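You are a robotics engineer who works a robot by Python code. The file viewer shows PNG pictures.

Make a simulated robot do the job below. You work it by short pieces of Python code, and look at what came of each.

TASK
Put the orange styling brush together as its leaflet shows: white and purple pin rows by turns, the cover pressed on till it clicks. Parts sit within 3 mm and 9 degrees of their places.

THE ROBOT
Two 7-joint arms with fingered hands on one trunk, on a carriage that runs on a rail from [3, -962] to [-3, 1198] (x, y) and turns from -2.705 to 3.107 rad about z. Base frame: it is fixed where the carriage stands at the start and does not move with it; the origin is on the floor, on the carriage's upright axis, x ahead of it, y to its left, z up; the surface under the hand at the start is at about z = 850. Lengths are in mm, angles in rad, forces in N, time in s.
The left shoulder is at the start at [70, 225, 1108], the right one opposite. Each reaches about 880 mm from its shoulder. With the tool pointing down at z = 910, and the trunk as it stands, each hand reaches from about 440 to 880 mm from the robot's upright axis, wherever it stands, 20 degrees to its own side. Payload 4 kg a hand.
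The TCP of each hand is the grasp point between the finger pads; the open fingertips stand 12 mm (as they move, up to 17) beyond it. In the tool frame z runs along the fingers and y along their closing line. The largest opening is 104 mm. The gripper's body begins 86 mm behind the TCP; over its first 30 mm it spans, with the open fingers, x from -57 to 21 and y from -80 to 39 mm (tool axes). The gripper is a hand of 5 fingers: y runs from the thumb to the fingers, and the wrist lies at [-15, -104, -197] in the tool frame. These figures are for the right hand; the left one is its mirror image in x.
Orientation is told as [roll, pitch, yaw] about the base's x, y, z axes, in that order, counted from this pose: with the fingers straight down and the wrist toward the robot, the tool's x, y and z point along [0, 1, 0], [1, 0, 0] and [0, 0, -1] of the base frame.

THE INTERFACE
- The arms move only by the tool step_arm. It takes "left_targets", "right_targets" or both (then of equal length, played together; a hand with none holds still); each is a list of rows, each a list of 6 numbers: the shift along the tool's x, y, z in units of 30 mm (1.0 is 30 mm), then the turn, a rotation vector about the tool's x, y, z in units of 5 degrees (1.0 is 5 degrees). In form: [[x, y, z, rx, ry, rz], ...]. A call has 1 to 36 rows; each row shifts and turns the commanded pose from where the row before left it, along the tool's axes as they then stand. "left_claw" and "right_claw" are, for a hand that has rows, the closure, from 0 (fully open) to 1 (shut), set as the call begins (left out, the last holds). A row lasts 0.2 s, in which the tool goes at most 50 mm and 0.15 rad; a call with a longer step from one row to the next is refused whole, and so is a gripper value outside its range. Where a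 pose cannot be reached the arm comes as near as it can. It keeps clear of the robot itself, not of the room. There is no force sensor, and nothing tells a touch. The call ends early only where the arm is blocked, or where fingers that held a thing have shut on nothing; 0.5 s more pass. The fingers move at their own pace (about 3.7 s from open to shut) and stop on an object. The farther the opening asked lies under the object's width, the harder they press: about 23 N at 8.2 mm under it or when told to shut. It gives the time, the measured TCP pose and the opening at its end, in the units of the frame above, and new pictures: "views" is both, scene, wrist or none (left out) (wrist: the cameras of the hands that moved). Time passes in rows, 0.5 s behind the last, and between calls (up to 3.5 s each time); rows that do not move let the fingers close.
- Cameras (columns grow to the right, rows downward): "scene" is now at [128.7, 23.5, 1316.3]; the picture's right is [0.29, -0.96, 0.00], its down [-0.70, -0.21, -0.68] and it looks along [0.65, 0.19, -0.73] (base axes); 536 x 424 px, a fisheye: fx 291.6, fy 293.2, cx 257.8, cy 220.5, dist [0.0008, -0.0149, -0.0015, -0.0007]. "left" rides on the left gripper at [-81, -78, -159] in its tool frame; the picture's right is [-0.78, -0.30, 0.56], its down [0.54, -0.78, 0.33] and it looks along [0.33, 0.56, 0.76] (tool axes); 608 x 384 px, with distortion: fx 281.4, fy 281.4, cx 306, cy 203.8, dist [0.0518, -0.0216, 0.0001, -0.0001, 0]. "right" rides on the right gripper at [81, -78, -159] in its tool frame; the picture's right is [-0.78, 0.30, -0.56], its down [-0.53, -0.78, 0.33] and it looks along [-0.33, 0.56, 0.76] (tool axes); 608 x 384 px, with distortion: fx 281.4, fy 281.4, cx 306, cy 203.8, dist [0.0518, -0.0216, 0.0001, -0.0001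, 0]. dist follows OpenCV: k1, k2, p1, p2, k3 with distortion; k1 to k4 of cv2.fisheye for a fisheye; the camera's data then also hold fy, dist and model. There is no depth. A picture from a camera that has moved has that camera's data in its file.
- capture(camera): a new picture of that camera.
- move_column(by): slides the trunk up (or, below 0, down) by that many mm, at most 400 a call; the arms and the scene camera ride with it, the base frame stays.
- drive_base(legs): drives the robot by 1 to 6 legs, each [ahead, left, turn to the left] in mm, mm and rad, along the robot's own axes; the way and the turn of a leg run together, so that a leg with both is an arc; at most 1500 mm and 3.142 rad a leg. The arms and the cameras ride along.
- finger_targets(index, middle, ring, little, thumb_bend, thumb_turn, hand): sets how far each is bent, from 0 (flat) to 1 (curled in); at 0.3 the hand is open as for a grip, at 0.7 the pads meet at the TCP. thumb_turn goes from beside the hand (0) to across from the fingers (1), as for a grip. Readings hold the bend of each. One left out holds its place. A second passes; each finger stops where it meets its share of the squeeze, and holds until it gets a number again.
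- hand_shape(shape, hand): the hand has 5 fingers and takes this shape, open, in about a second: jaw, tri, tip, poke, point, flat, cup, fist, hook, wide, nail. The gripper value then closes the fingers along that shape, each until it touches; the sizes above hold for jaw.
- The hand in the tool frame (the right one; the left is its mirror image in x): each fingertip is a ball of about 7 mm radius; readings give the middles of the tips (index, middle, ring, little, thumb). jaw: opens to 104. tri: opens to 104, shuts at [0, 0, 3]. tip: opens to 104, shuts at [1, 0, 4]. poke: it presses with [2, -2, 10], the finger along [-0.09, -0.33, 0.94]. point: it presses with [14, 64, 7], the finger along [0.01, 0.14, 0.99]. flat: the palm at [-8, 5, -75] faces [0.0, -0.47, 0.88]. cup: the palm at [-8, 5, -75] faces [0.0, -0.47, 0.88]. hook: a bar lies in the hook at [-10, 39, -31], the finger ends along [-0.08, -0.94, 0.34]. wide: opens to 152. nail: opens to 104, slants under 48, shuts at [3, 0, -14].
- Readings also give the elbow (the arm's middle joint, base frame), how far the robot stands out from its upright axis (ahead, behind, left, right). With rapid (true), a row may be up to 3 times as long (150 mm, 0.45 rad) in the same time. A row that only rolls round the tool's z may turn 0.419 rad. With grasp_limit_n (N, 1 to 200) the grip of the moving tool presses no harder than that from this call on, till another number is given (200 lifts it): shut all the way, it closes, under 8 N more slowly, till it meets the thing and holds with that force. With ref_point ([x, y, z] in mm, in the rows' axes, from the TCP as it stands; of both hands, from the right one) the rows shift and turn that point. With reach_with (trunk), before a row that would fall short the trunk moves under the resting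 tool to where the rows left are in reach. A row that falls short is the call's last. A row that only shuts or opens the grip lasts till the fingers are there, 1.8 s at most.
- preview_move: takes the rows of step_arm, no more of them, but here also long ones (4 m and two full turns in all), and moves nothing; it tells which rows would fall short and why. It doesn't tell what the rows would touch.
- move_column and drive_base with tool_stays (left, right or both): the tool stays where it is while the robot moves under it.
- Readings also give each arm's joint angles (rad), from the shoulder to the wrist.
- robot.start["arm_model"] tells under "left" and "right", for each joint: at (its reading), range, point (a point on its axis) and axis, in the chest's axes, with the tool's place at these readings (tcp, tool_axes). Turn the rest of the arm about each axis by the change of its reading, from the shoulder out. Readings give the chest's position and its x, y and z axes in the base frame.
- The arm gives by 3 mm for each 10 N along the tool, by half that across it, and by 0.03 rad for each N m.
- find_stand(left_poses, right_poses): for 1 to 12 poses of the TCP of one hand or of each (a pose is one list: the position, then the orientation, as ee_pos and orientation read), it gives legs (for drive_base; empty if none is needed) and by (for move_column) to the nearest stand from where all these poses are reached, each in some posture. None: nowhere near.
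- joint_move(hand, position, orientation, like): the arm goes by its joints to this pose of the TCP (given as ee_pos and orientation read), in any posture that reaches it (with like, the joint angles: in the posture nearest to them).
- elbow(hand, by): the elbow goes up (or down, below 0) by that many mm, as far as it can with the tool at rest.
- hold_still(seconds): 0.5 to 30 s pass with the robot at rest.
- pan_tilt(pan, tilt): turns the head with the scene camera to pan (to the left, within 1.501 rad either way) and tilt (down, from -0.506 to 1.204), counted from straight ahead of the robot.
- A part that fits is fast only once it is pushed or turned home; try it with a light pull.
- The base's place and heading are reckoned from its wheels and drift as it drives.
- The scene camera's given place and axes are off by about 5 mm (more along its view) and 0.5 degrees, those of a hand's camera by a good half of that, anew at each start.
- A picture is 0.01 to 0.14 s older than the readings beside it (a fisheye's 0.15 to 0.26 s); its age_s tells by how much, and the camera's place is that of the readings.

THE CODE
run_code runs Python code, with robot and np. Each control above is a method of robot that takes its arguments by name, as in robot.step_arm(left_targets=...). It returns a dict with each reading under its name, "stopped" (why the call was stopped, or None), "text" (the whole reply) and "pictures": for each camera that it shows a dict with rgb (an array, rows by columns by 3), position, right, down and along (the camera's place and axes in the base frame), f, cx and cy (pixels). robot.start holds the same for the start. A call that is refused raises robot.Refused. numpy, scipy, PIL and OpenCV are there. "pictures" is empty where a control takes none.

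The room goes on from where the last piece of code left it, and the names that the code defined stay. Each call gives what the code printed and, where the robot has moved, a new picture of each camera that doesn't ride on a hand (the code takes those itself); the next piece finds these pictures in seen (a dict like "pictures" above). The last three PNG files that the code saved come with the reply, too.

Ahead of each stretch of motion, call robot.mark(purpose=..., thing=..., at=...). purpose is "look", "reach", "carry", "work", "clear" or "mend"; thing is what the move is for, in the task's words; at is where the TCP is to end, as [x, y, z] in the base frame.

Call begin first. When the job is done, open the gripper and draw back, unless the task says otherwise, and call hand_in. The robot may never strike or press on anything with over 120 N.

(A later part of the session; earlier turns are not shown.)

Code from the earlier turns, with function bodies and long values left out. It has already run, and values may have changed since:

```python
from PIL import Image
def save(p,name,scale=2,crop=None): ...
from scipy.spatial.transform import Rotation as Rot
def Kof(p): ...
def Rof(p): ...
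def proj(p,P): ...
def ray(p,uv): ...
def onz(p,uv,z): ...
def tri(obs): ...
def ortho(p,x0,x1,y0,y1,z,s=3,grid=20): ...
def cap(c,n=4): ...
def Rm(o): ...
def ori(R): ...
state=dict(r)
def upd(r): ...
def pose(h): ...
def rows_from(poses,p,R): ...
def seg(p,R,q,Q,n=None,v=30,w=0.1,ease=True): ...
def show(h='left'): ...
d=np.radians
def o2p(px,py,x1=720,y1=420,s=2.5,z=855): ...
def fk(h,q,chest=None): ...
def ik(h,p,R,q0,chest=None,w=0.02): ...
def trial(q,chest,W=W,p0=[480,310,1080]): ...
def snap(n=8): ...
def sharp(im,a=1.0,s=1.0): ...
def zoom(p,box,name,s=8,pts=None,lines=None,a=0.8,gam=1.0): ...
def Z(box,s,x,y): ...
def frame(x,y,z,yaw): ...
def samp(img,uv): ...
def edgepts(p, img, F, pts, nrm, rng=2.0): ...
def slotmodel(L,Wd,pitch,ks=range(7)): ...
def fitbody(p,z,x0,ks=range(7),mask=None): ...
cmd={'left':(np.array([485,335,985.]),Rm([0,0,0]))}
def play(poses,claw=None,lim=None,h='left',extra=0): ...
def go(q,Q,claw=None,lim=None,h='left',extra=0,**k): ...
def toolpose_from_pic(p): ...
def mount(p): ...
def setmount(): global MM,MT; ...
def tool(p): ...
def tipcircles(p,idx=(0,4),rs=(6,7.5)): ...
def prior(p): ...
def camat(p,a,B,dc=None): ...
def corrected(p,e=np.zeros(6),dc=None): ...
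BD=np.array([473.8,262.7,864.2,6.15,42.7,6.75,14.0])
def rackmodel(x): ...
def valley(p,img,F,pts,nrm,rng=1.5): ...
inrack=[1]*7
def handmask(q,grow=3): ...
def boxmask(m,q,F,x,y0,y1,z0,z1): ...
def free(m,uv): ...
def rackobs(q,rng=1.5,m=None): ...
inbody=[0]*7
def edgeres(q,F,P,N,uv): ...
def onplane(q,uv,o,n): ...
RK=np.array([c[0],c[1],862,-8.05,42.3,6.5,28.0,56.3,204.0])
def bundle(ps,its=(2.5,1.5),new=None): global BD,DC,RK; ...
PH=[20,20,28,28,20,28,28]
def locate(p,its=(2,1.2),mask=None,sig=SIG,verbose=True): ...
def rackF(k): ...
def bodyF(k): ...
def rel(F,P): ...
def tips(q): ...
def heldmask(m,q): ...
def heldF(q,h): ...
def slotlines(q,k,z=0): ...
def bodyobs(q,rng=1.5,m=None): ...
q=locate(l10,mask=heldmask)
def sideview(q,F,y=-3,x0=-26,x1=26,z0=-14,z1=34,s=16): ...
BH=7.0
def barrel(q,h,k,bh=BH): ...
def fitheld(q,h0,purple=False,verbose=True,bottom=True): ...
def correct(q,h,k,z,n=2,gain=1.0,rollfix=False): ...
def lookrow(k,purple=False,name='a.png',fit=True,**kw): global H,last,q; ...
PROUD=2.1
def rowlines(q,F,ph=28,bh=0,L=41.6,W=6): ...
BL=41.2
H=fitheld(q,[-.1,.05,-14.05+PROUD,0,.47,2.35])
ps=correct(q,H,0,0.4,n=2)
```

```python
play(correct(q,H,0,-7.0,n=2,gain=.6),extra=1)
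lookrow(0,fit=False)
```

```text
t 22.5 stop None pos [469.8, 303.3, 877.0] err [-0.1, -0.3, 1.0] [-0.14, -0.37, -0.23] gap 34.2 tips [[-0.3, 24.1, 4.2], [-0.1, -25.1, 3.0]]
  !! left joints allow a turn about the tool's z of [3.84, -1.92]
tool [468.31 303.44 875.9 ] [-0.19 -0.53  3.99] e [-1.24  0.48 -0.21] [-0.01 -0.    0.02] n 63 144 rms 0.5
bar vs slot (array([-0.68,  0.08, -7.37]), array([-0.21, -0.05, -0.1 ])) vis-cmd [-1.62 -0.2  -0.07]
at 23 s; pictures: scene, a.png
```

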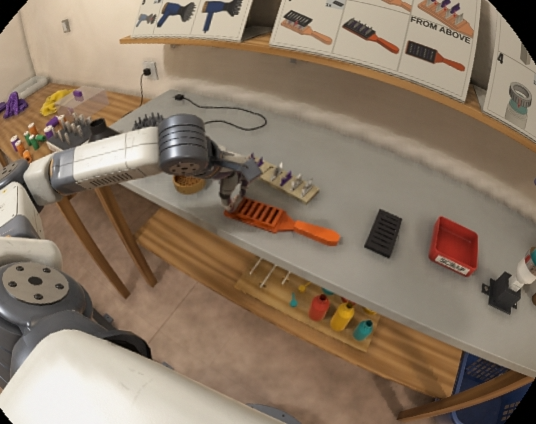

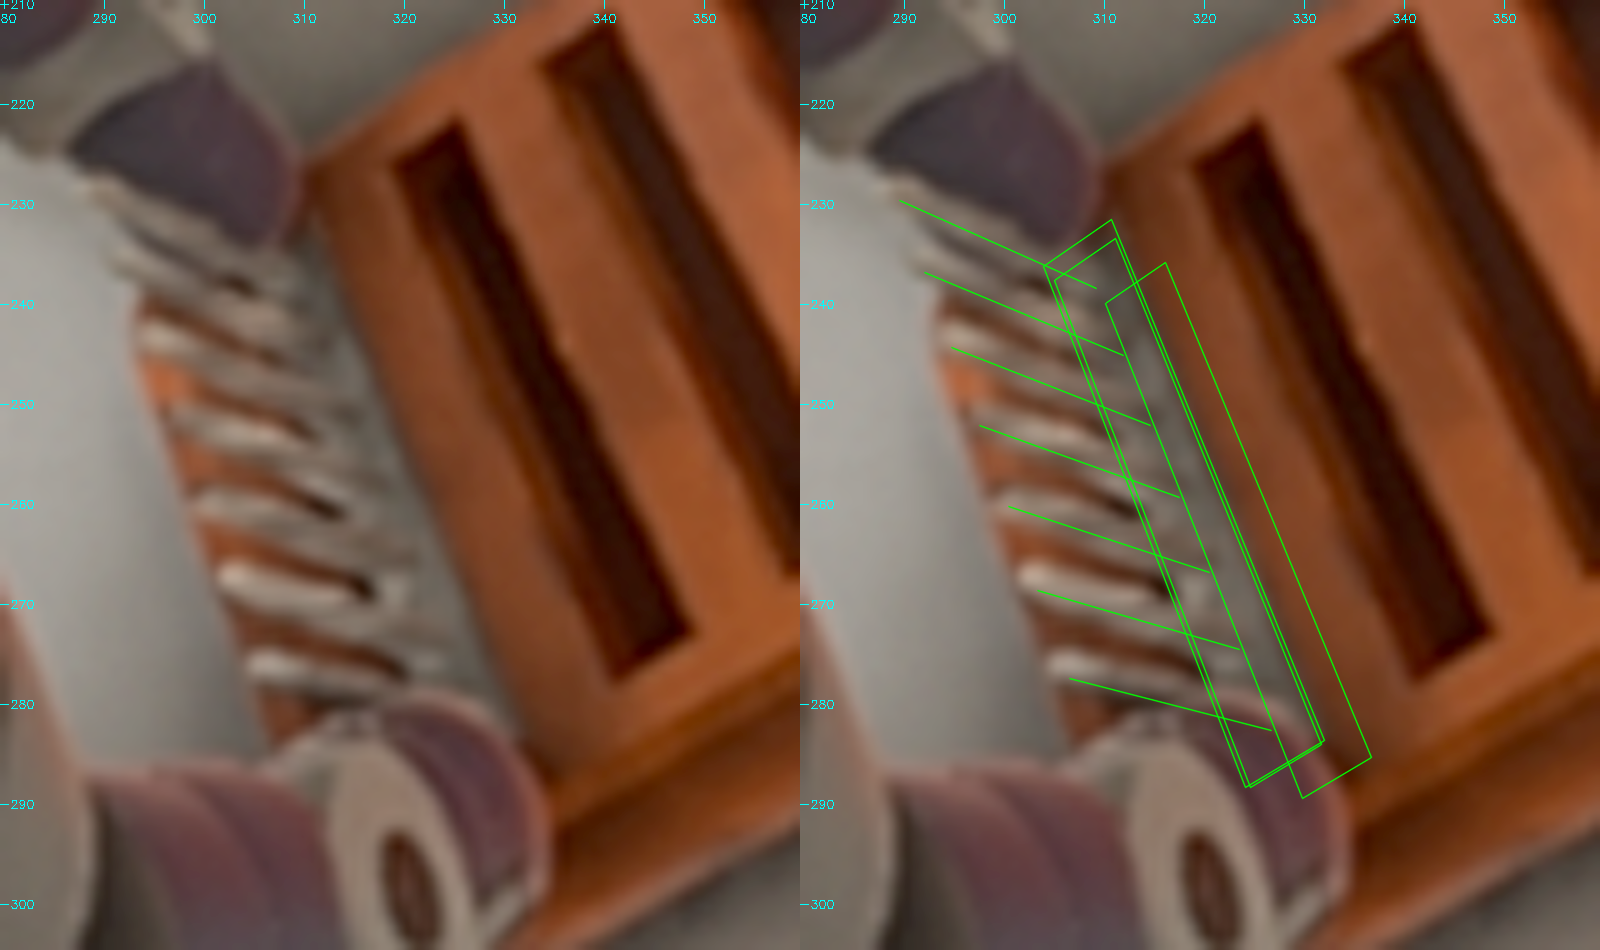

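```python
def release(name,k):
    p,R=cmd['left']
    robot.mark(purpose="clear",thing=name,at=[round(p[0],1),round(p[1],1),912])
    play([(p,R)]*3+seg(p,R,[p[0],p[1],912],R,n=4),claw=0.5); inbody[k]=1
release("first white pin row",0)
l11=snap(); q=locate(l11)
zoom(q,(290,220,400,320),'a.png',s=10,gam=.8,lines=rowlines(q,bodyF(0))[:7:6]);
save(l11,'l.png')
```

```text
t 25.0 stop None pos [468.6, 303.6, 912.3] err [-1.3, -0.0, 0.3] [-0.14, -0.37, -0.23] gap 52.4 tips [[0.2, 32.6, 3.7], [0.2, -33.5, 3.2]]
  !! left joints allow a turn about the tool's z of [3.84, -1.92]
tool [468.16 304.3  911.51] [-0.16 -0.51  3.98] e [-0.61  1.34 -0.42] [0.03 0.01 0.02] n 62 144 rms 0.42
at 25 s; pictures: scene, a.png, l.png
```

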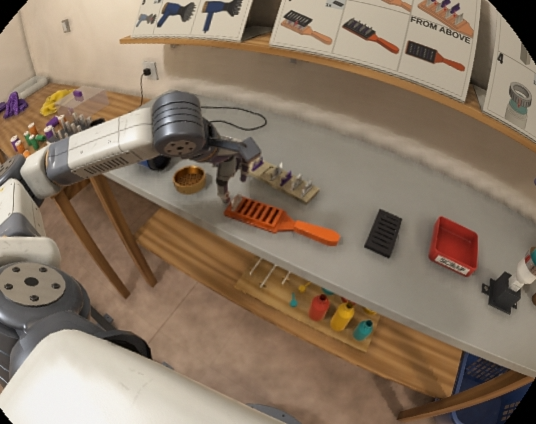

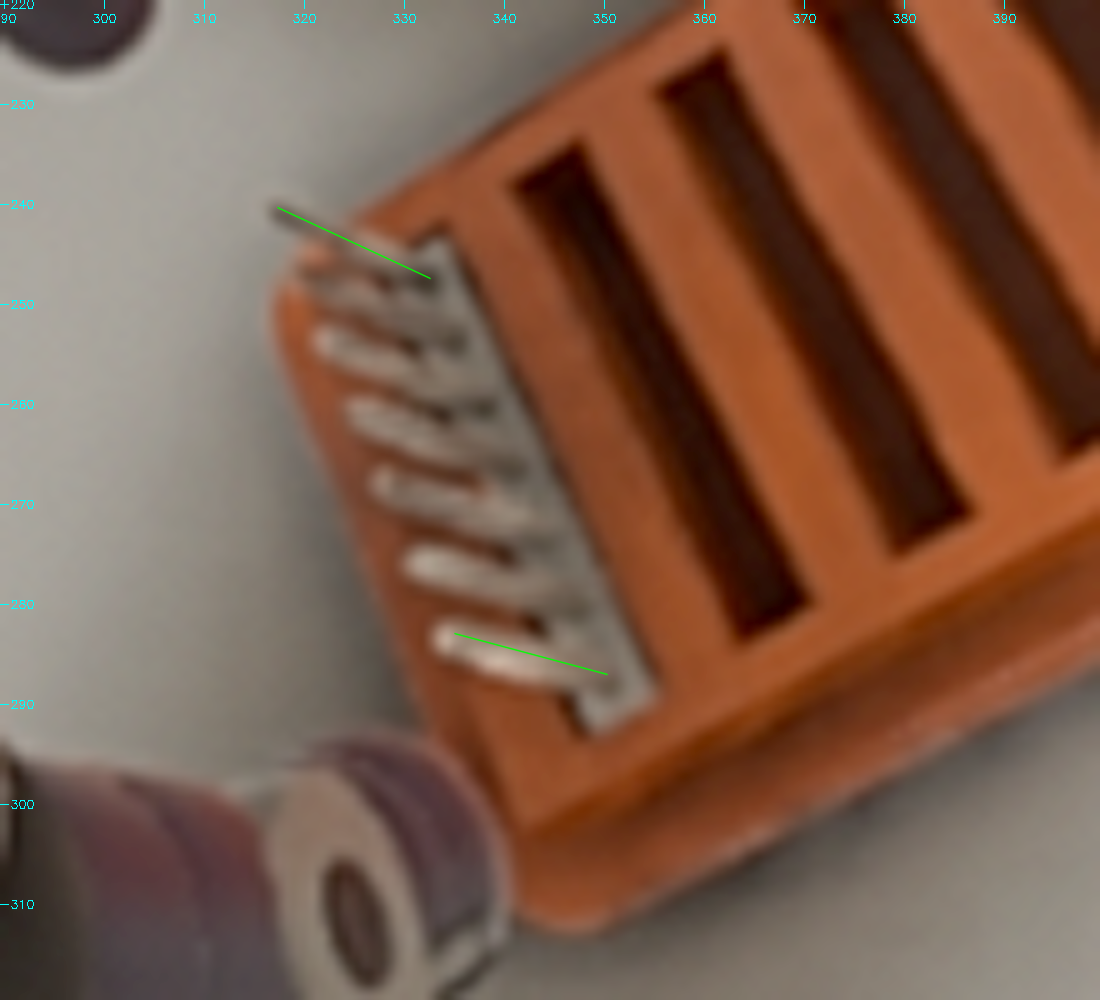

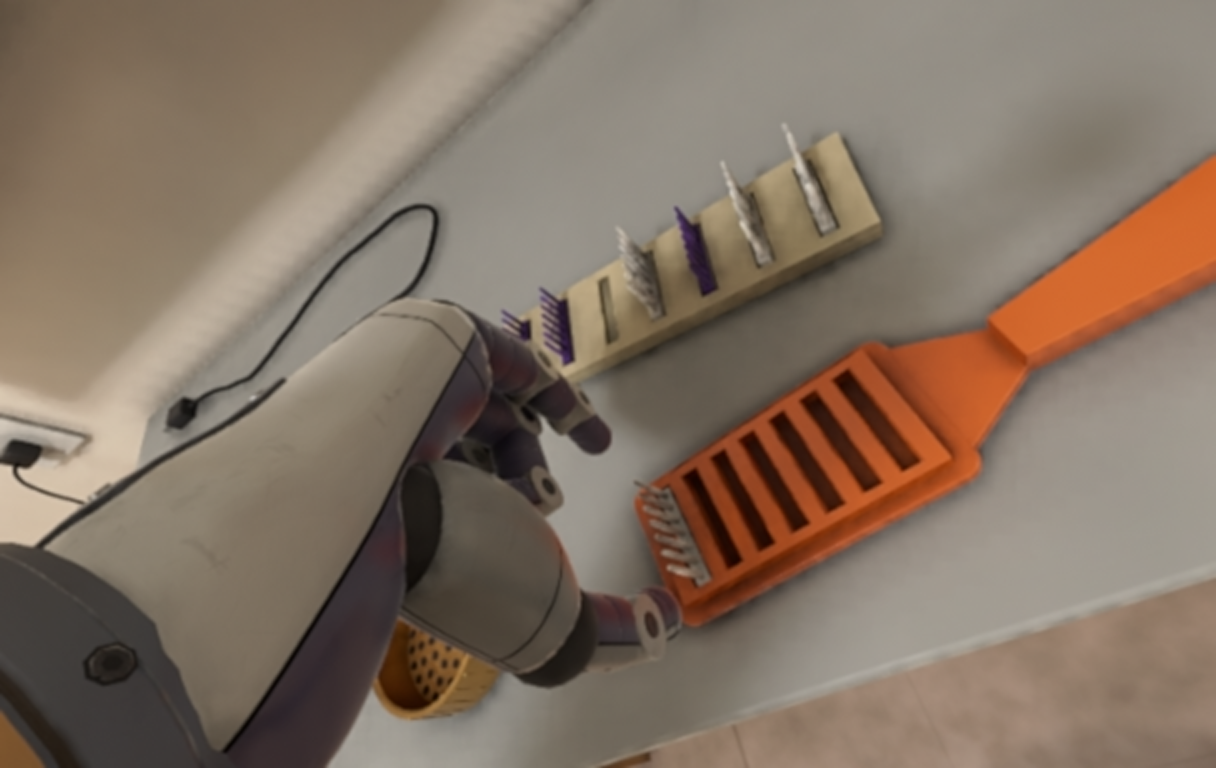

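```python
def arc(p,R,t,Q,ztop,n=10):
    # flowing path: rises to ztop, crosses, comes down straight
    t=np.array(t,float); rv=Rot.from_matrix(R.T@Q).as_rotvec(); out=[]
    up=ztop-p[2]
    if up>8:
        for z in np.arange(3,up-6,8): out.append((p+[0,0,z],R))
    z0=out[-1][0][2] if out else p[2]
    for i in range(1,n+1):
        s=i/n; s=s*s*(3-2*s); a=p+(t-p)*s
        a[2]=ztop if 1<i<n else (max(z0,ztop-3) if i==1 else max(t[2],ztop-3))
        out.append((a,R@Rot.from_rotvec(rv*s).as_matrix()))
    a=out[-1][0]; m=max(1,int(np.ceil((a[2]-t[2])/10)))
    for i in range(1,m+1): s=np.sin(np.pi/2*i/m); out.append((a+(t-a)*s,Q))
    return out
GZ=15.5
def reachrow(k,name,gz=GZ):
    global q,last
    t=rackF(k)([0,0.2,gz])[0]-[0,.5,.2]
    robot.mark(purpose="reach",thing=name,at=t.round(1).tolist())
    play(arc(*cmd['left'],t,Rm(d([0,-.2,RK[3]+.4])),913,n=6),extra=1)
    return checkrack(k)
def checkrack(k):
    global q,last
    last=snap(); q=locate(last); e=rel(rackF(k),q['tool'][0])[0]; print('tcp vs row',e.round(2))
    zoom(q,(265,190,400,320),'a.png',s=7,lines=tipcircles(q)+rowlines(q,lambda P:rackF(k)(np.array(P,float)+[0,0,PROUD]),ph=PH[k],L=BL),gam=.7); return e
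reachrow(3,"second white pin row")
```

```text
t 27.4 stop None pos [593.9, 278.0, 877.5] err [-1.2, 0.2, 0.4] [-0.22, 0.06, 0.05] gap 52.4 tips [[0.2, 32.6, 3.7], [0.2, -33.5, 3.2]]
  !! left joints allow a turn about the tool's z of [3.142, -2.618]
tool [593.46 277.79 876.68] [-0.21 -0.19 -7.6 ] e [-0.64 -0.1  -0.27] [ 0.01  0.01 -0.  ] n 75 12 rms 0.28
tcp vs row [-1.53 -0.56 14.9 ]
at 27 s; pictures: scene, a.png
```

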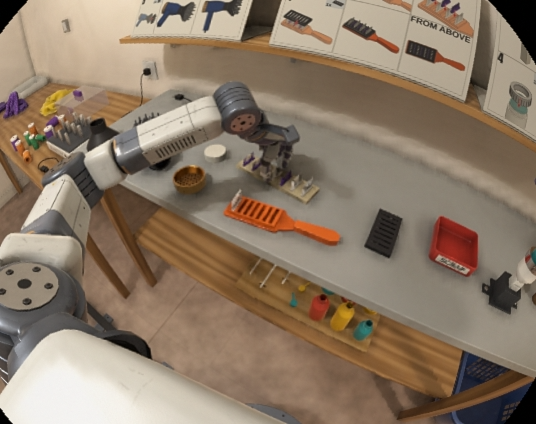

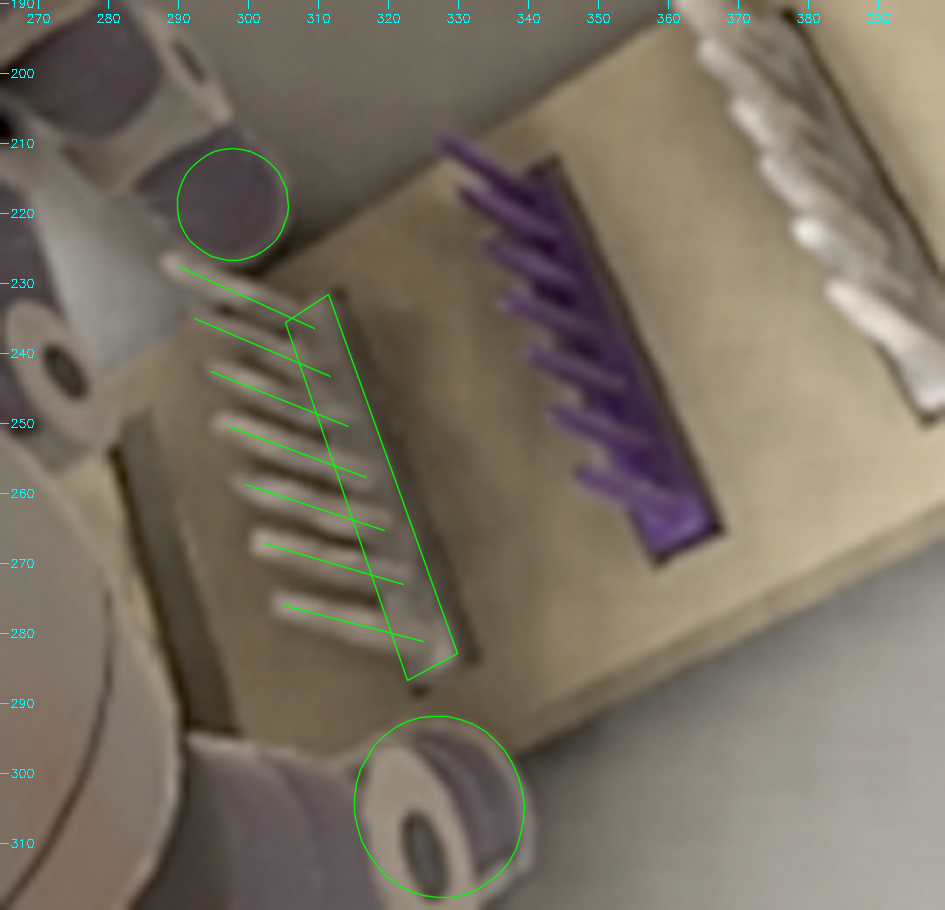

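```python
def centre(k,e):
    if abs(e[1]-.15)>.4 or abs(e[0])>1.0:
        dv=Rot.from_euler('z',RK[3],degrees=True).apply([-e[0]*.9,.15-e[1],0])
        play([(cmd['left'][0]+dv,cmd['left'][1])],extra=1); e=checkrack(k)
    return e
def pinch(k):
    global H
    play([],claw=1.0,lim=6,extra=1); e=checkrack(k); o=np.degrees(ori(q['tool'][1]))
    H=np.array([-e[0]*.5,-e[1]*.7,-e[2]+PROUD,-o[0],-o[1],RK[3]-o[2]+1]); print('H',H.round(2))
def carry(k,j,name,purple=False,ztop=903,zb=2.5):
    Q=Rm(d([0,-H[4]+.1,BD[3]-H[5]])); t=bodyF(j)([-H[0],-H[1],-H[2]+BH+zb])[0]+[1.0,0,.2]
    robot.mark(purpose="carry",thing=name,at=bodyF(j)([0,0,-H[2]])[0].round(1).tolist())
    play(arc(*cmd['left'],t,Q,ztop,n=6),extra=1); inrack[k]=0
    lookrow(j,purple)
e=centre(3,rel(rackF(3),q['tool'][0])[0])
assert abs(e[1]-.15)<.7
pinch(3)
assert 30<state['left_finger_gap']<40
carry(3,2,"second white pin row")
```

```text
t 27.9 stop None pos [596.4, 278.9, 878.0] err [-0.1, 0.5, 0.9] [-0.22, 0.06, 0.17] gap 52.4 tips [[0.2, 32.6, 3.7], [0.2, -33.5, 3.2]]
  !! left joints allow a turn about the tool's z of [3.142, -2.618]
tool [595.15 279.05 877.34] [-0.22 -0.14 -7.52] e [-0.26  0.02 -0.37] [ 0.02  0.01 -0.03] n 74 9 rms 0.29
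tcp vs row [-0.03  0.91 15.56]
Traceback (most recent call last):
  File "code35", line 17, in <module>
    assert abs(e[1]-.15)<.7
           ^^^^^^^^^^^^^^^^
AssertionError
at 28 s; pictures: scene, a.png
```

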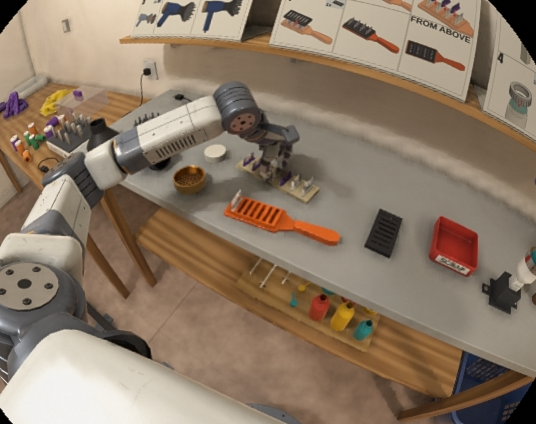

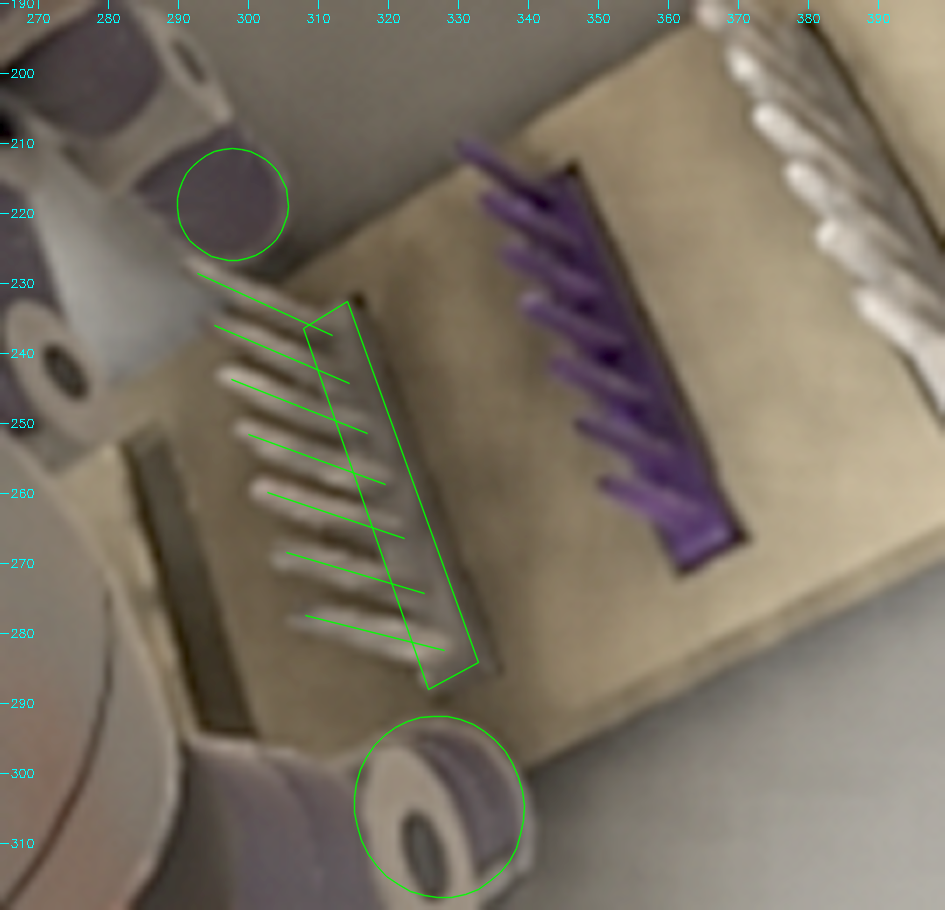

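```python
pinch(3)
import shutil; shutil.copy('a.png','b.png')
assert 30<state['left_finger_gap']<40
carry(3,2,"second white pin row")
```

```text
t 29.6 stop stopped in row 1 (left hand): the held thing left the tool; the commanded pose is now the measured one pos [596.2, 278.8, 878.0] err [-0.3, 0.4, 0.9] [-0.22, 0.06, 0.05] gap 25.1 tips [[0.0, 17.3, 4.0], [0.0, -20.5, 1.6]]
  !! left joints allow a turn about the tool's z of [3.142, -2.618]
  !! stopped in row 1 (left hand) the held thing left the tool; the commanded pose is now the measured one
tool [595.55 279.15 877.78] [-0.2  -0.18 -7.55] e [ 0.18  0.12 -0.06] [ 0.    0.   -0.01] n 67 9 rms 0.26
tcp vs row [ 0.36  1.08 16.  ]
H [ -0.18  -0.75 -13.9    0.2    0.18   0.53]
Traceback (most recent call last):
  File "code36", line 4, in <module>
    assert 30<state['left_finger_gap']<40
           ^^^^^^^^^^^^^^^^^^^^^^^^^^^^^^
AssertionError
at 30 s; pictures: scene, a.png, b.png
```

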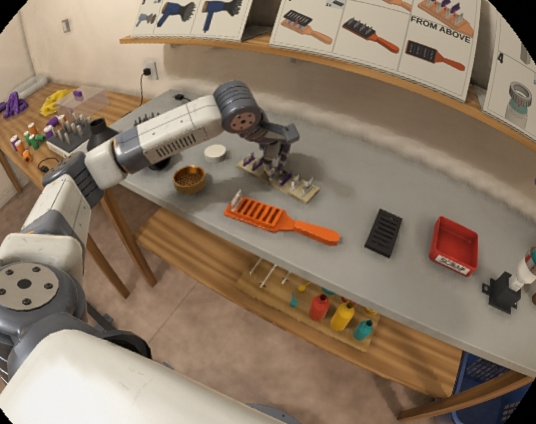

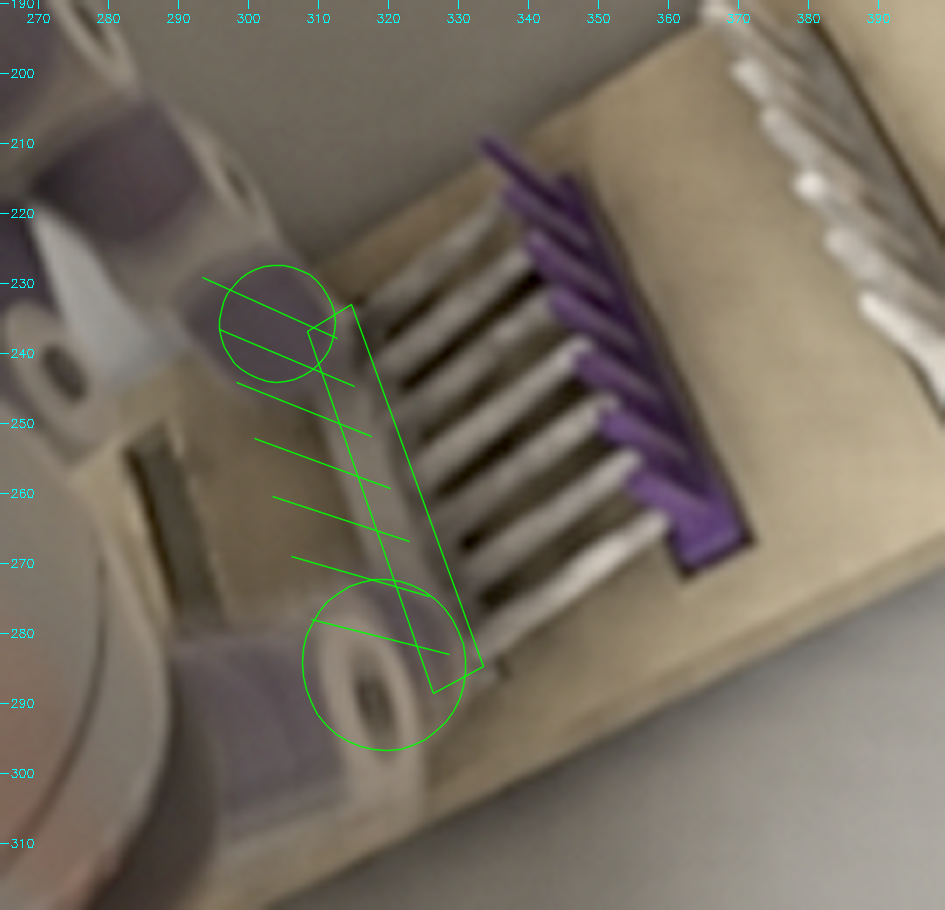

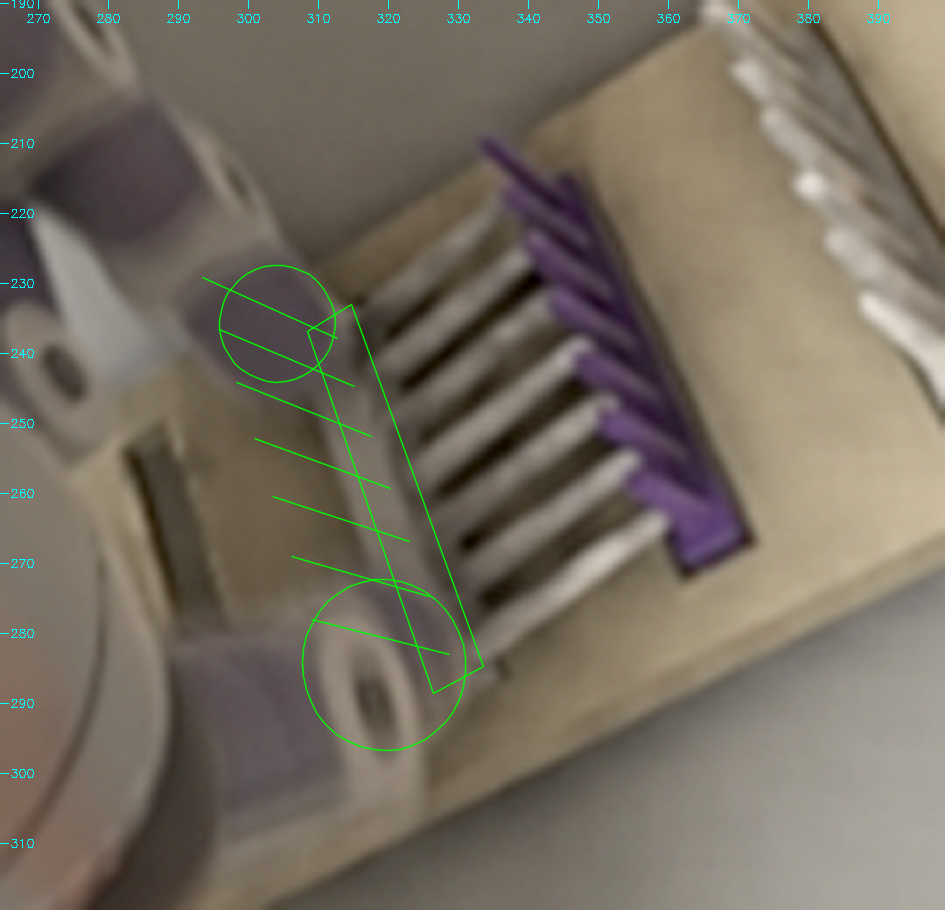

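```python
m1=snap(12); q=locate(m1)
zoom(q,(280,190,400,310),'a.png',s=10,gam=.7)
save(m1,'l.png')
s3=cap('scene',8); zoom(s3,(235,130,335,210),'b.png',s=10,gam=.7);
print(state['text'])
```

```text
tool [595.57 279.15 877.75] [-0.2  -0.17 -7.55] e [0.23 0.11 0.04] [ 0.    0.   -0.01] n 68 9 rms 0.29
clock: 29.6
left_ee_pos: [596.2, 278.8, 878.0]
left_orientation: [-0.004, -0.003, -0.132]
left_finger_gap: 25.1
left_shape: tip
left_bend: [0.62, 0.94, 0.97, 0.98, 0.59, 1.0]
left_fingertips: [[0.0, 17.3, 4.0], [8.3, -4.0, -49.6], [25.7, -6.3, -57.3], [35.4, -8.2, -64.6], [0.0, -20.5, 1.6]]
left_joint angles: [1.002, 0.99, -0.927, 1.834, 0.956, -1.246, 0.607]
left_elbow: [247.3, 499.3, 1009.2]
right_ee_pos: [477.3, -211.3, 1130.4]
right_orientation: [-0.001, -0.003, 0.17]
right_finger_gap: 103.6
right_shape: jaw
right_bend: [0.3, 0.3, 0.3, 0.3, 0.3, 0.97]
right_fingertips: [[6.1, 58.4, 3.4], [-10.9, 58.7, 4.1], [-27.2, 59.0, 0.4], [-43.7, 56.3, -19.2], [-0.5, -59.4, 1.7]]
right_joint angles: [1.911, 1.0, -1.23, 2.046, -1.621, 1.632, -2.262]
right_elbow: [256.4, -501.3, 1180.1]
left joints allow a turn about the tool's z of: [3.142, -2.618]
trunk travel left (down, up): [-602.0, 338.0]
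robot x, y, heading: [-0.6, 1.5, 0.001]
stands out: [640.0, 228.0, 1418.0, 1182.0]
chest position: [0.1, -0.1, 1107.8]
chest axes: [[1.0, 0.0, 0.0], [0.0, 1.0, 0.0], [0.0, 0.0, 1.0]]
head pan, tilt: [0.548, 0.848]
stopped in row 1 (left hand): the held thing left the tool; the commanded pose is now the measured one
at 30 s; pictures: a.png, l.png, b.png
```

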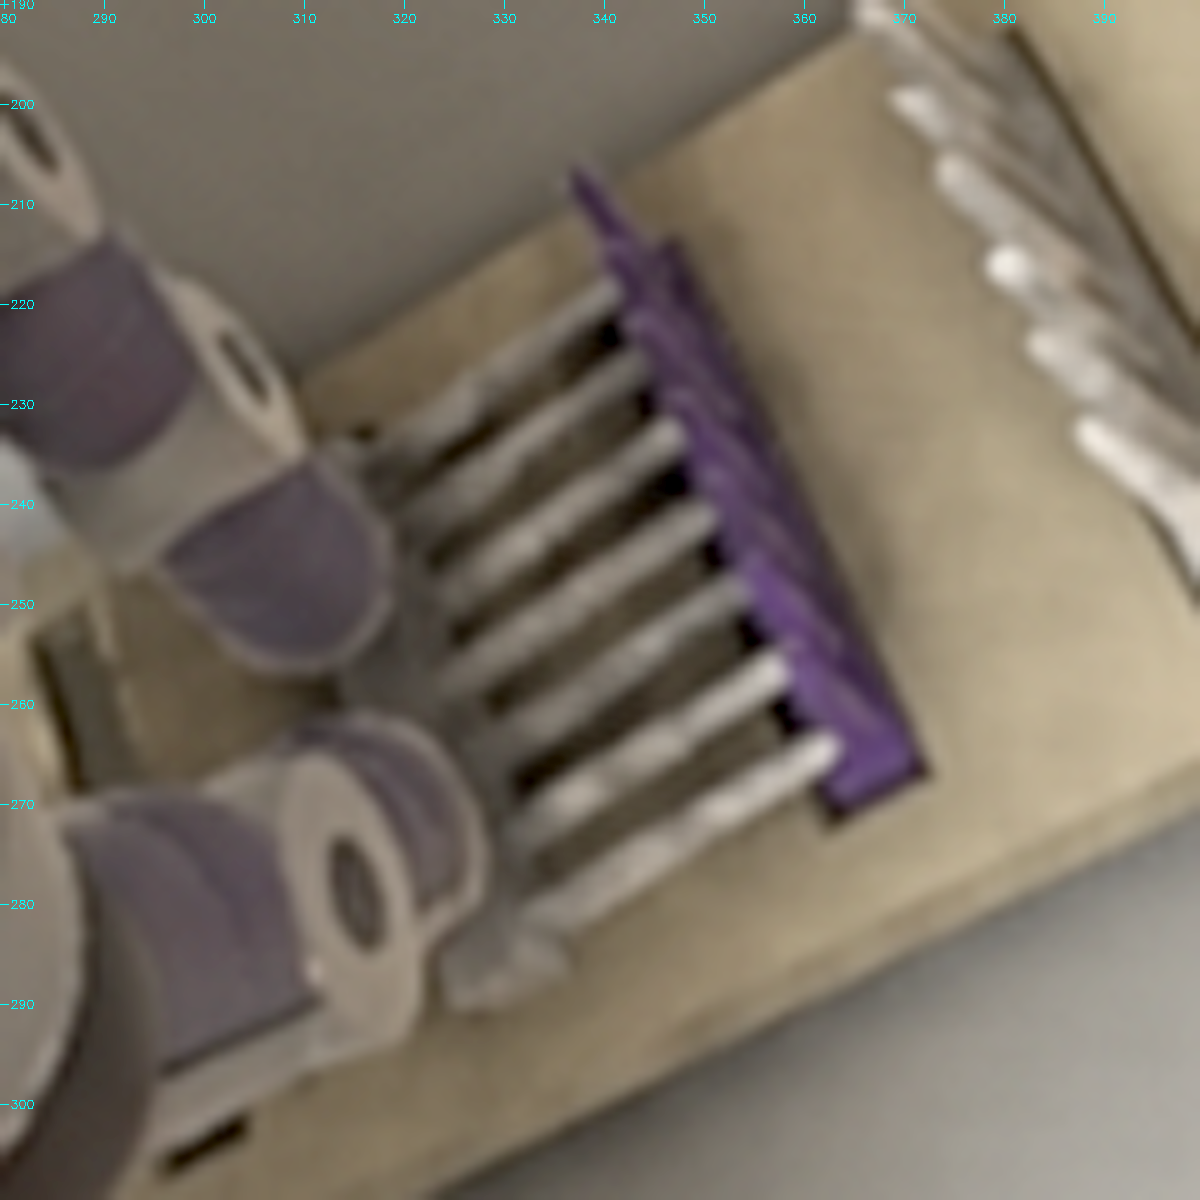

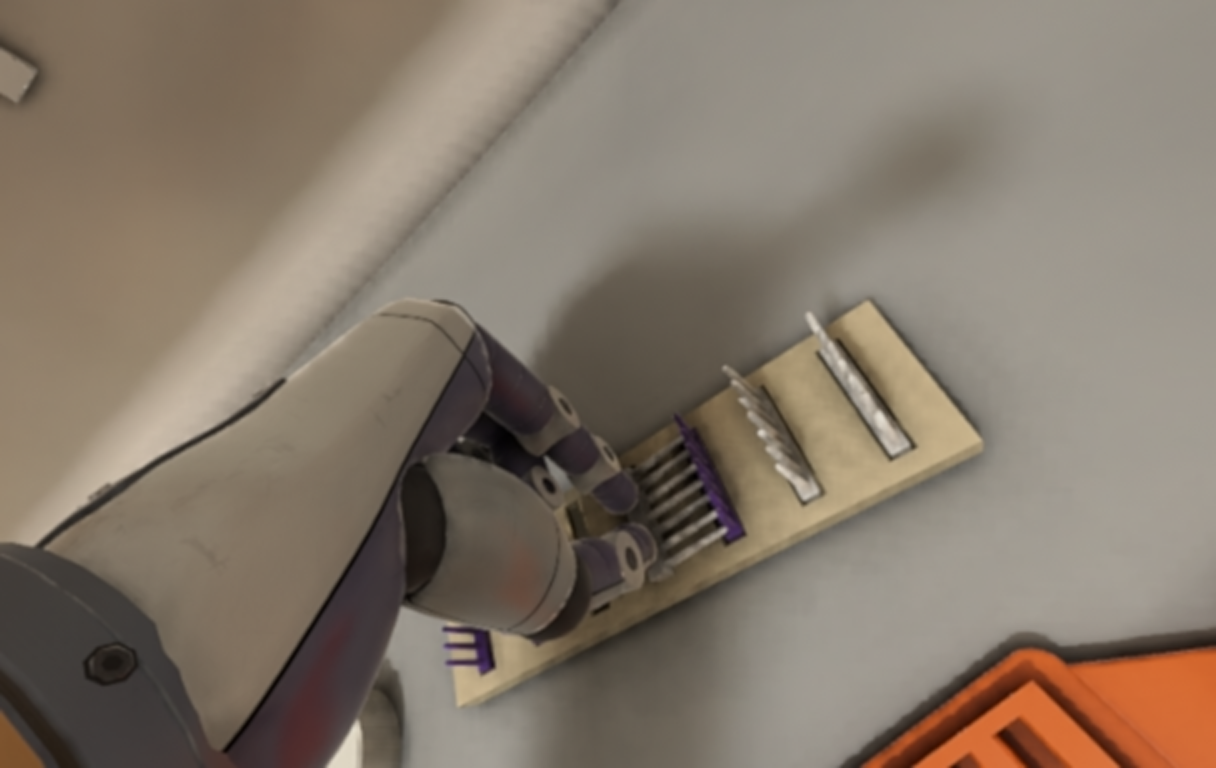

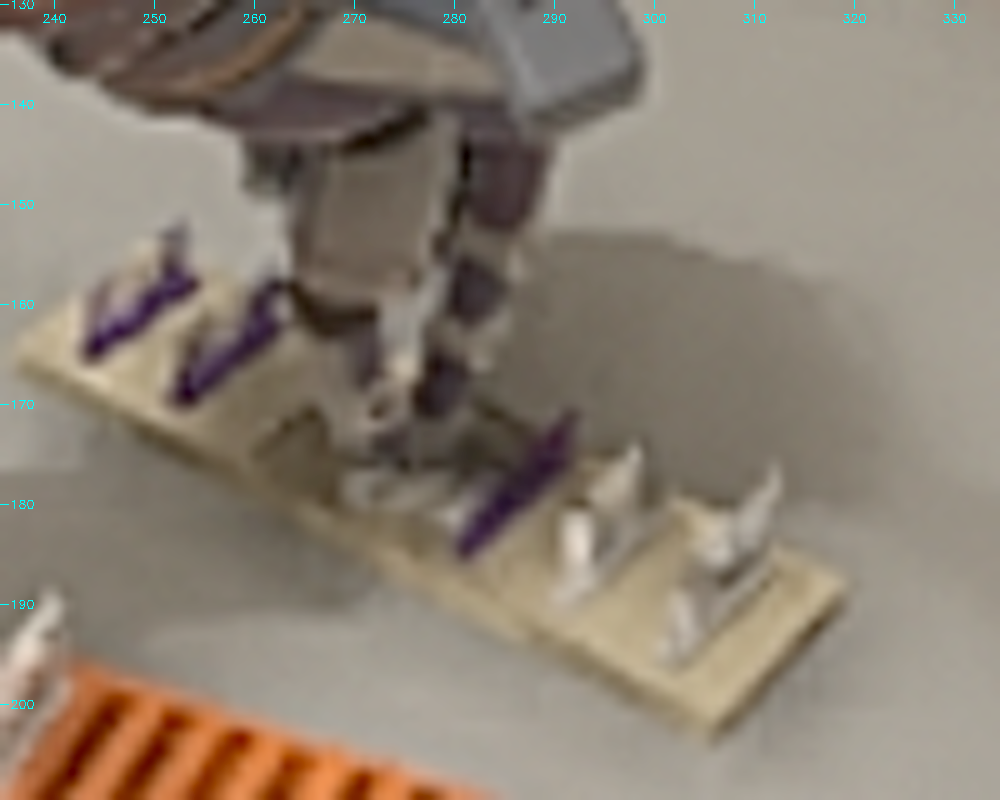

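```python
cmd['left']=(np.array([595.8,279.0,877.8]),Rm(d([-0.2,-0.17,-7.55])))
p,R=cmd['left']
robot.mark(purpose="mend",thing="tipped white pin row",at=[595.8,279,915])
go([595.8,279,915],R,n=4,extra=1)
m2=snap(12); q=locate(m2)
zoom(q,(285,190,430,310),'a.png',s=9,gam=.7,lines=tipcircles(q));
```

```text
t 31.9 stop None pos [597.7, 278.6, 915.1] err [1.9, -0.4, 0.1] [-0.03, 0.0, -0.01] gap 0.0 tips [[-2.1, 2.4, 4.2], [1.6, -8.3, 2.7]]
  !! left joints allow a turn about the tool's z of [3.142, -2.618]
tool [596.19 279.11 915.34] [-0.25 -0.15 -7.62] e [-0.9   0.88  0.  ] [ 0.02  0.03 -0.03] n 70 14 rms 0.43
at 33 s; pictures: scene, a.png
```

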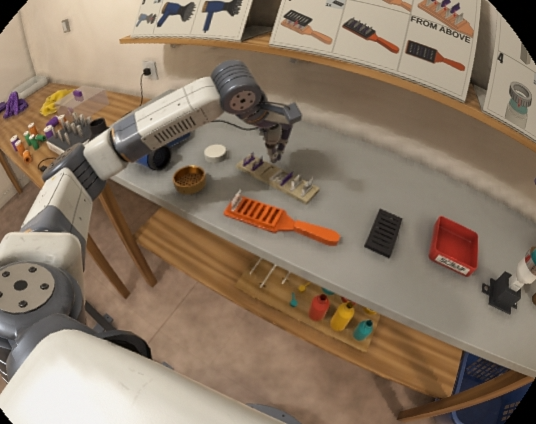

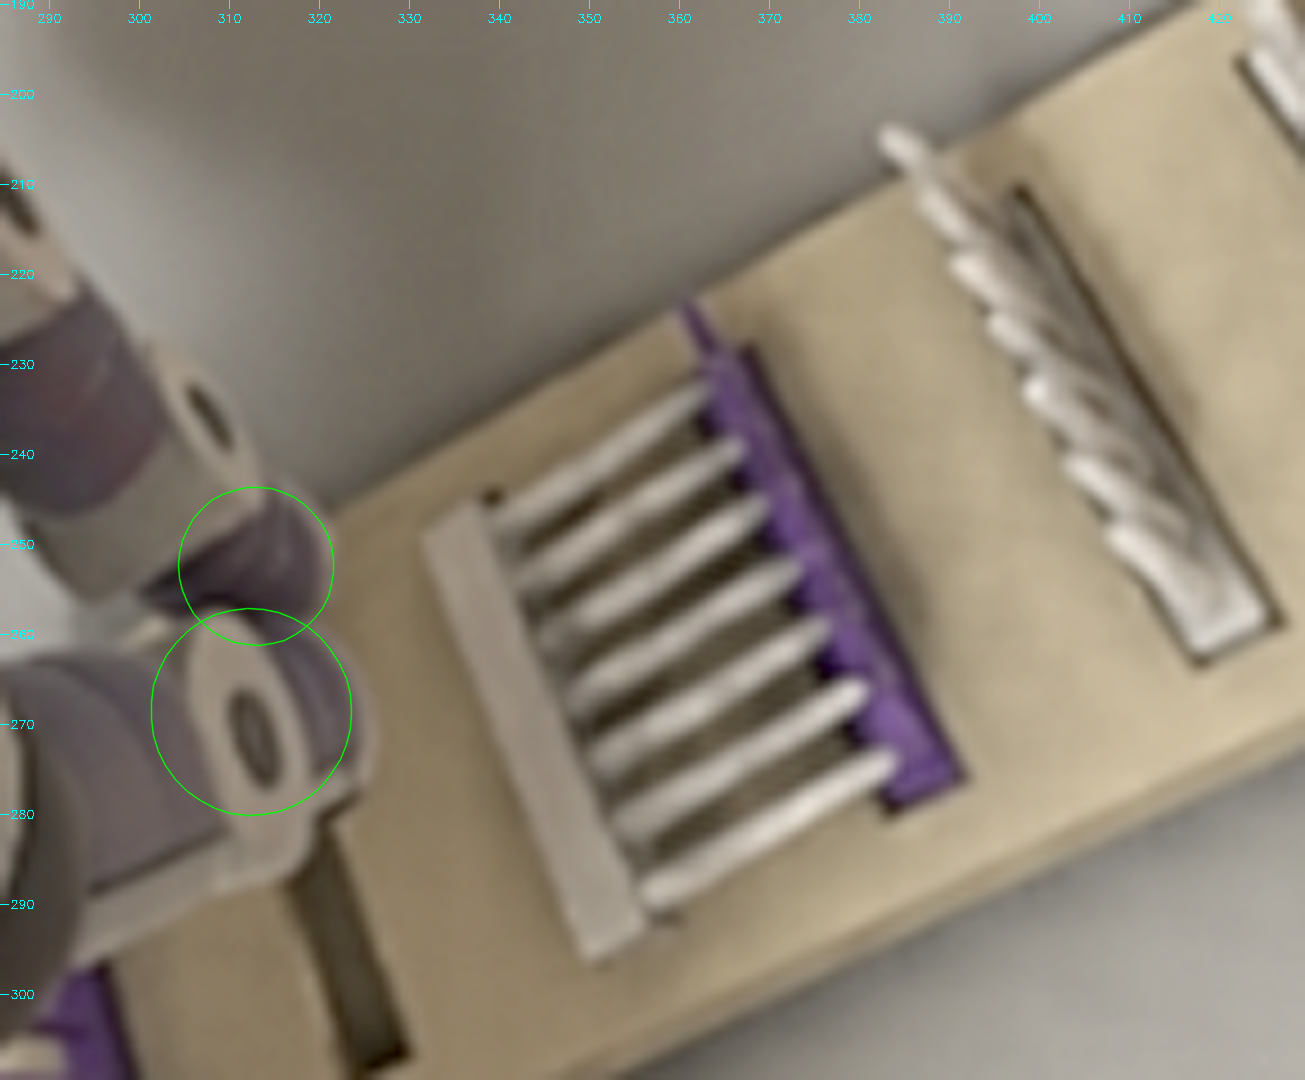

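```python
upd(robot.hand_shape(shape='nail',hand='left')); show()
play([],claw=0.6,extra=1); show()
n1=snap(12); q=locate(n1)
zoom(q,(240,165,370,330),'a.png',s=7,gam=.7,lines=tipcircles(q));
s3=cap('scene',8); zoom(s3,(235,120,335,200),'b.png',s=10,gam=.7);
```

```text
t 35.4 stopped None
  ee_pos [597.7, 278.6, 914.9]
  orientation [-0.004, -0.003, -0.132]
  finger_gap 101.2
  bend [0.32, 0.93, 0.95, 0.96, 0.3, 0.97]
  fingertips [[-1.0, 56.0, 3.3], [7.8, -4.2, -47.0], [24.4, -6.8, -56.5], [36.1, -7.9, -61.4], [0.0, -58.7, 2.1]]
  joint angles [1.07, 0.981, -0.897, 1.838, 1.007, -1.328, 0.59]
  elbow [253.2, 499.6, 1018.2]
t 37.3 stop None pos [597.6, 278.6, 914.9] err [1.8, -0.4, -0.1] [-0.03, 0.0, -0.01] gap 41.4 tips [[-1.5, 28.5, -14.5], [-0.9, -29.0, -15.2]]
  !! left joints allow a turn about the tool's z of [3.142, -2.618]
t 37.3 stopped None
  ee_pos [597.6, 278.6, 914.9]
  orientation [-0.004, -0.003, -0.132]
  finger_gap 41.4
  bend [0.64, 0.93, 0.95, 0.96, 0.42, 1.0]
  fingertips [[-1.5, 28.5, -14.5], [8.7, -3.5, -47.0], [24.4, -7.0, -54.7], [36.7, -7.9, -61.1], [-0.9, -29.0, -15.2]]
  joint angles [1.07, 0.981, -0.897, 1.838, 1.009, -1.328, 0.59]
  elbow [253.2, 499.6, 1018.2]
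tool [596.11 279.07 915.23] [-0.25 -0.15 -7.62] e [-0.95  0.84 -0.03] [ 0.01  0.03 -0.03] n 76 14 rms 0.42
at 37 s; pictures: scene, a.png, b.png
```

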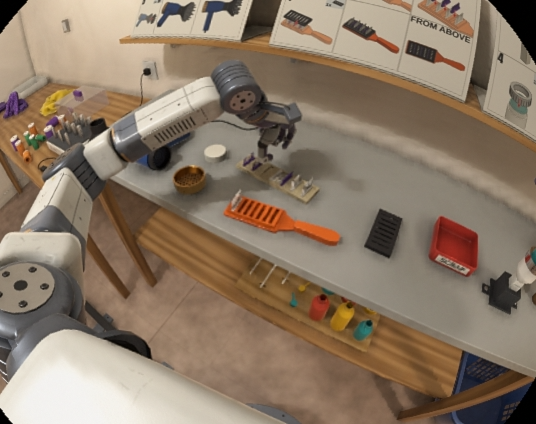

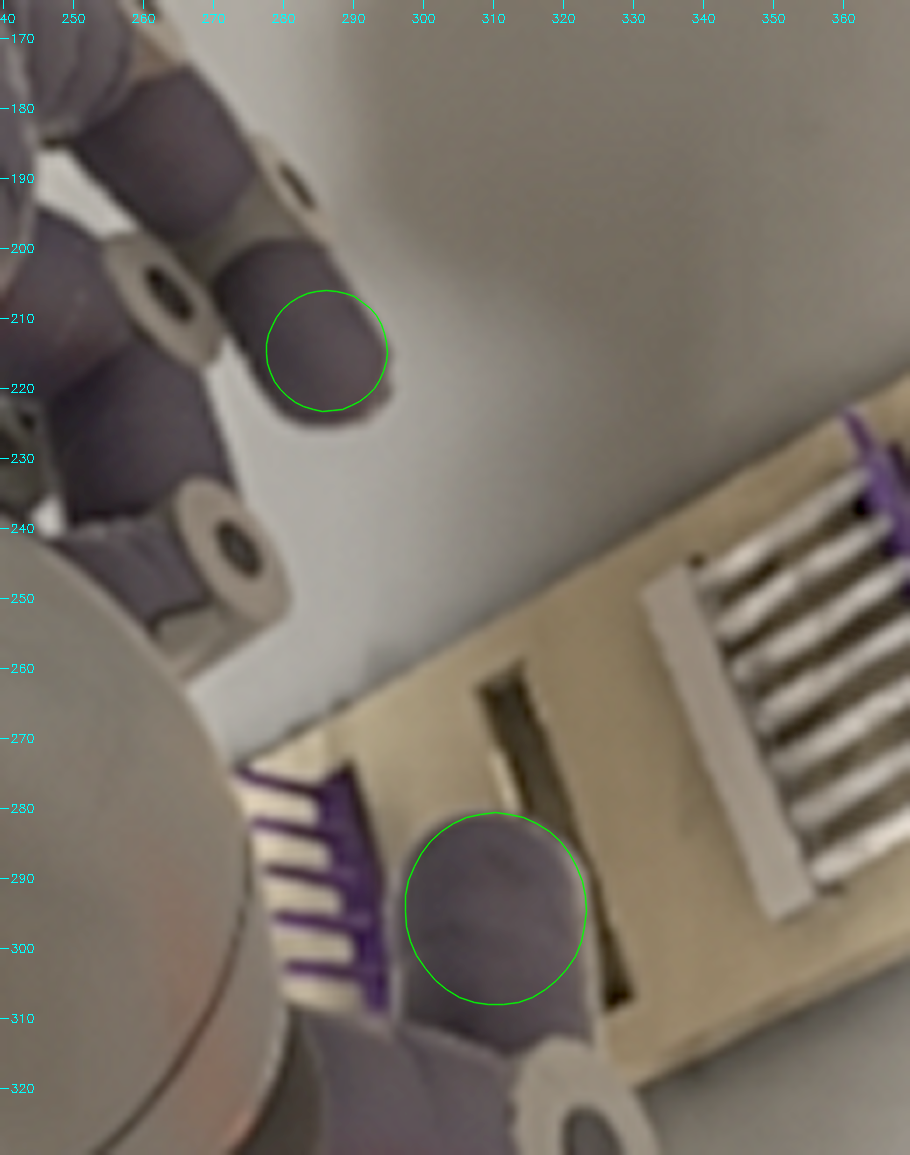

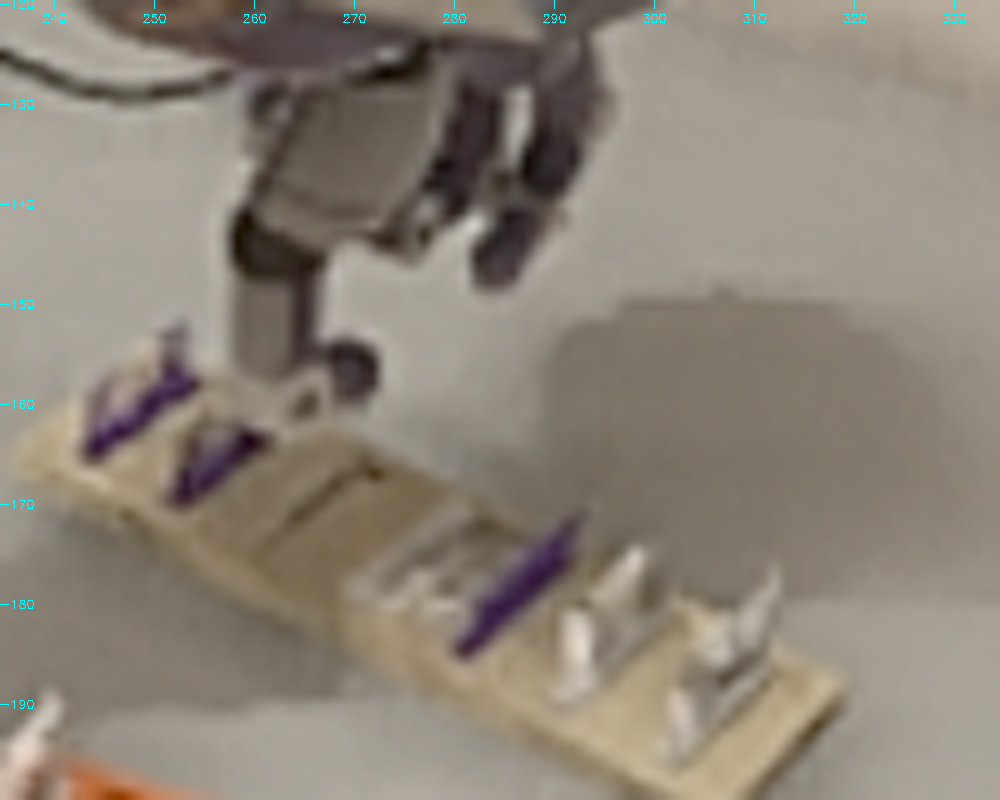

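```python
qt=camat(n1,np.zeros(3),np.eye(3))
print('index nail corner',[onplane(qt,[(294.7,222.5)],np.array([x,0,0]),np.array([1,0,0])).round(1) for x in (-4.5,-5.5,-6.5)])
print('thumb nail open',onplane(qt,[(344.5,366.5)],np.array([.5,0,0]),np.array([1,0,0])).round(1))
for z in (8,10,12): print(z,onplane(qt,[(336,367.5),(353,365)],np.array([0,0,z]),np.array([0,0,1])).round(1).tolist())
q=corrected(m2,m2['e']); bx=(285,190)
for z in (4,6,8):
    print(z,rel(rackF(3),onz(q,[Z(bx,9,*a) for a in [(424,537),(473,504),(648,928),(590,965)]],RK[2]+z))[:,:2].round(1).tolist())
for z in (2,4,6,8):
    print('pins',z,rel(rackF(3),onz(q,[Z(bx,9,*a) for a in [(655,893),(885,762),(855,692),(505,520),(697,395)]],RK[2]+z))[:,:2].round(1).tolist())
print('purple tip',[rel(rackF(4),onz(q,[Z(bx,9,688,303)],RK[2]+z)).round(1) for z in (18,19,20)])
zoom(n1,(262,190,332,320),'a.png',s=9,gam=.5);
o=ortho(corrected(n1,n1['e']),560,630,235,295,RK[2]+6,s=14,grid=5); Image.fromarray(o).save('b.png')
```

```text
index nail corner [array([[ -4.5,  20.7, -12. ]]), array([[ -5.5,  19.4, -13.9]]), array([[ -6.5,  18.1, -15.8]])]
thumb nail open [[  0.5 -67.4  -0.9]]
8 [[10.5, -65.6, 8.0], [-0.3, -67.7, 8.0]]
10 [[11.6, -65.4, 10.0], [0.7, -67.6, 10.0]]
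12 [[12.7, -65.3, 12.0], [1.7, -67.4, 12.0]]
4 [[19.4, 3.3], [19.8, -2.6], [-21.8, -2.7], [-22.3, 3.4]]
6 [[18.4, 2.5], [18.8, -3.3], [-22.3, -3.4], [-22.9, 2.6]]
8 [[17.5, 1.7], [17.9, -4.1], [-22.8, -4.2], [-23.4, 1.8]]
pins 2 [[-18.9, -3.8], [-17.8, -26.9], [-11.6, -27.2], [17.6, -4.2], [18.9, -26.0]]
pins 4 [[-19.5, -4.5], [-18.4, -27.4], [-12.2, -27.7], [16.7, -4.9], [17.9, -26.5]]
pins 6 [[-20.0, -5.2], [-19.0, -27.9], [-12.8, -28.2], [15.8, -5.6], [17.0, -27.1]]
pins 8 [[-20.6, -5.9], [-19.5, -28.4], [-13.5, -28.7], [14.9, -6.4], [16.1, -27.6]]
purple tip [array([[19.3, -4.9, 18. ]]), array([[18.8, -5.1, 19. ]]), array([[18.3, -5.4, 20. ]])]
at 37 s; pictures: a.png, b.png
```

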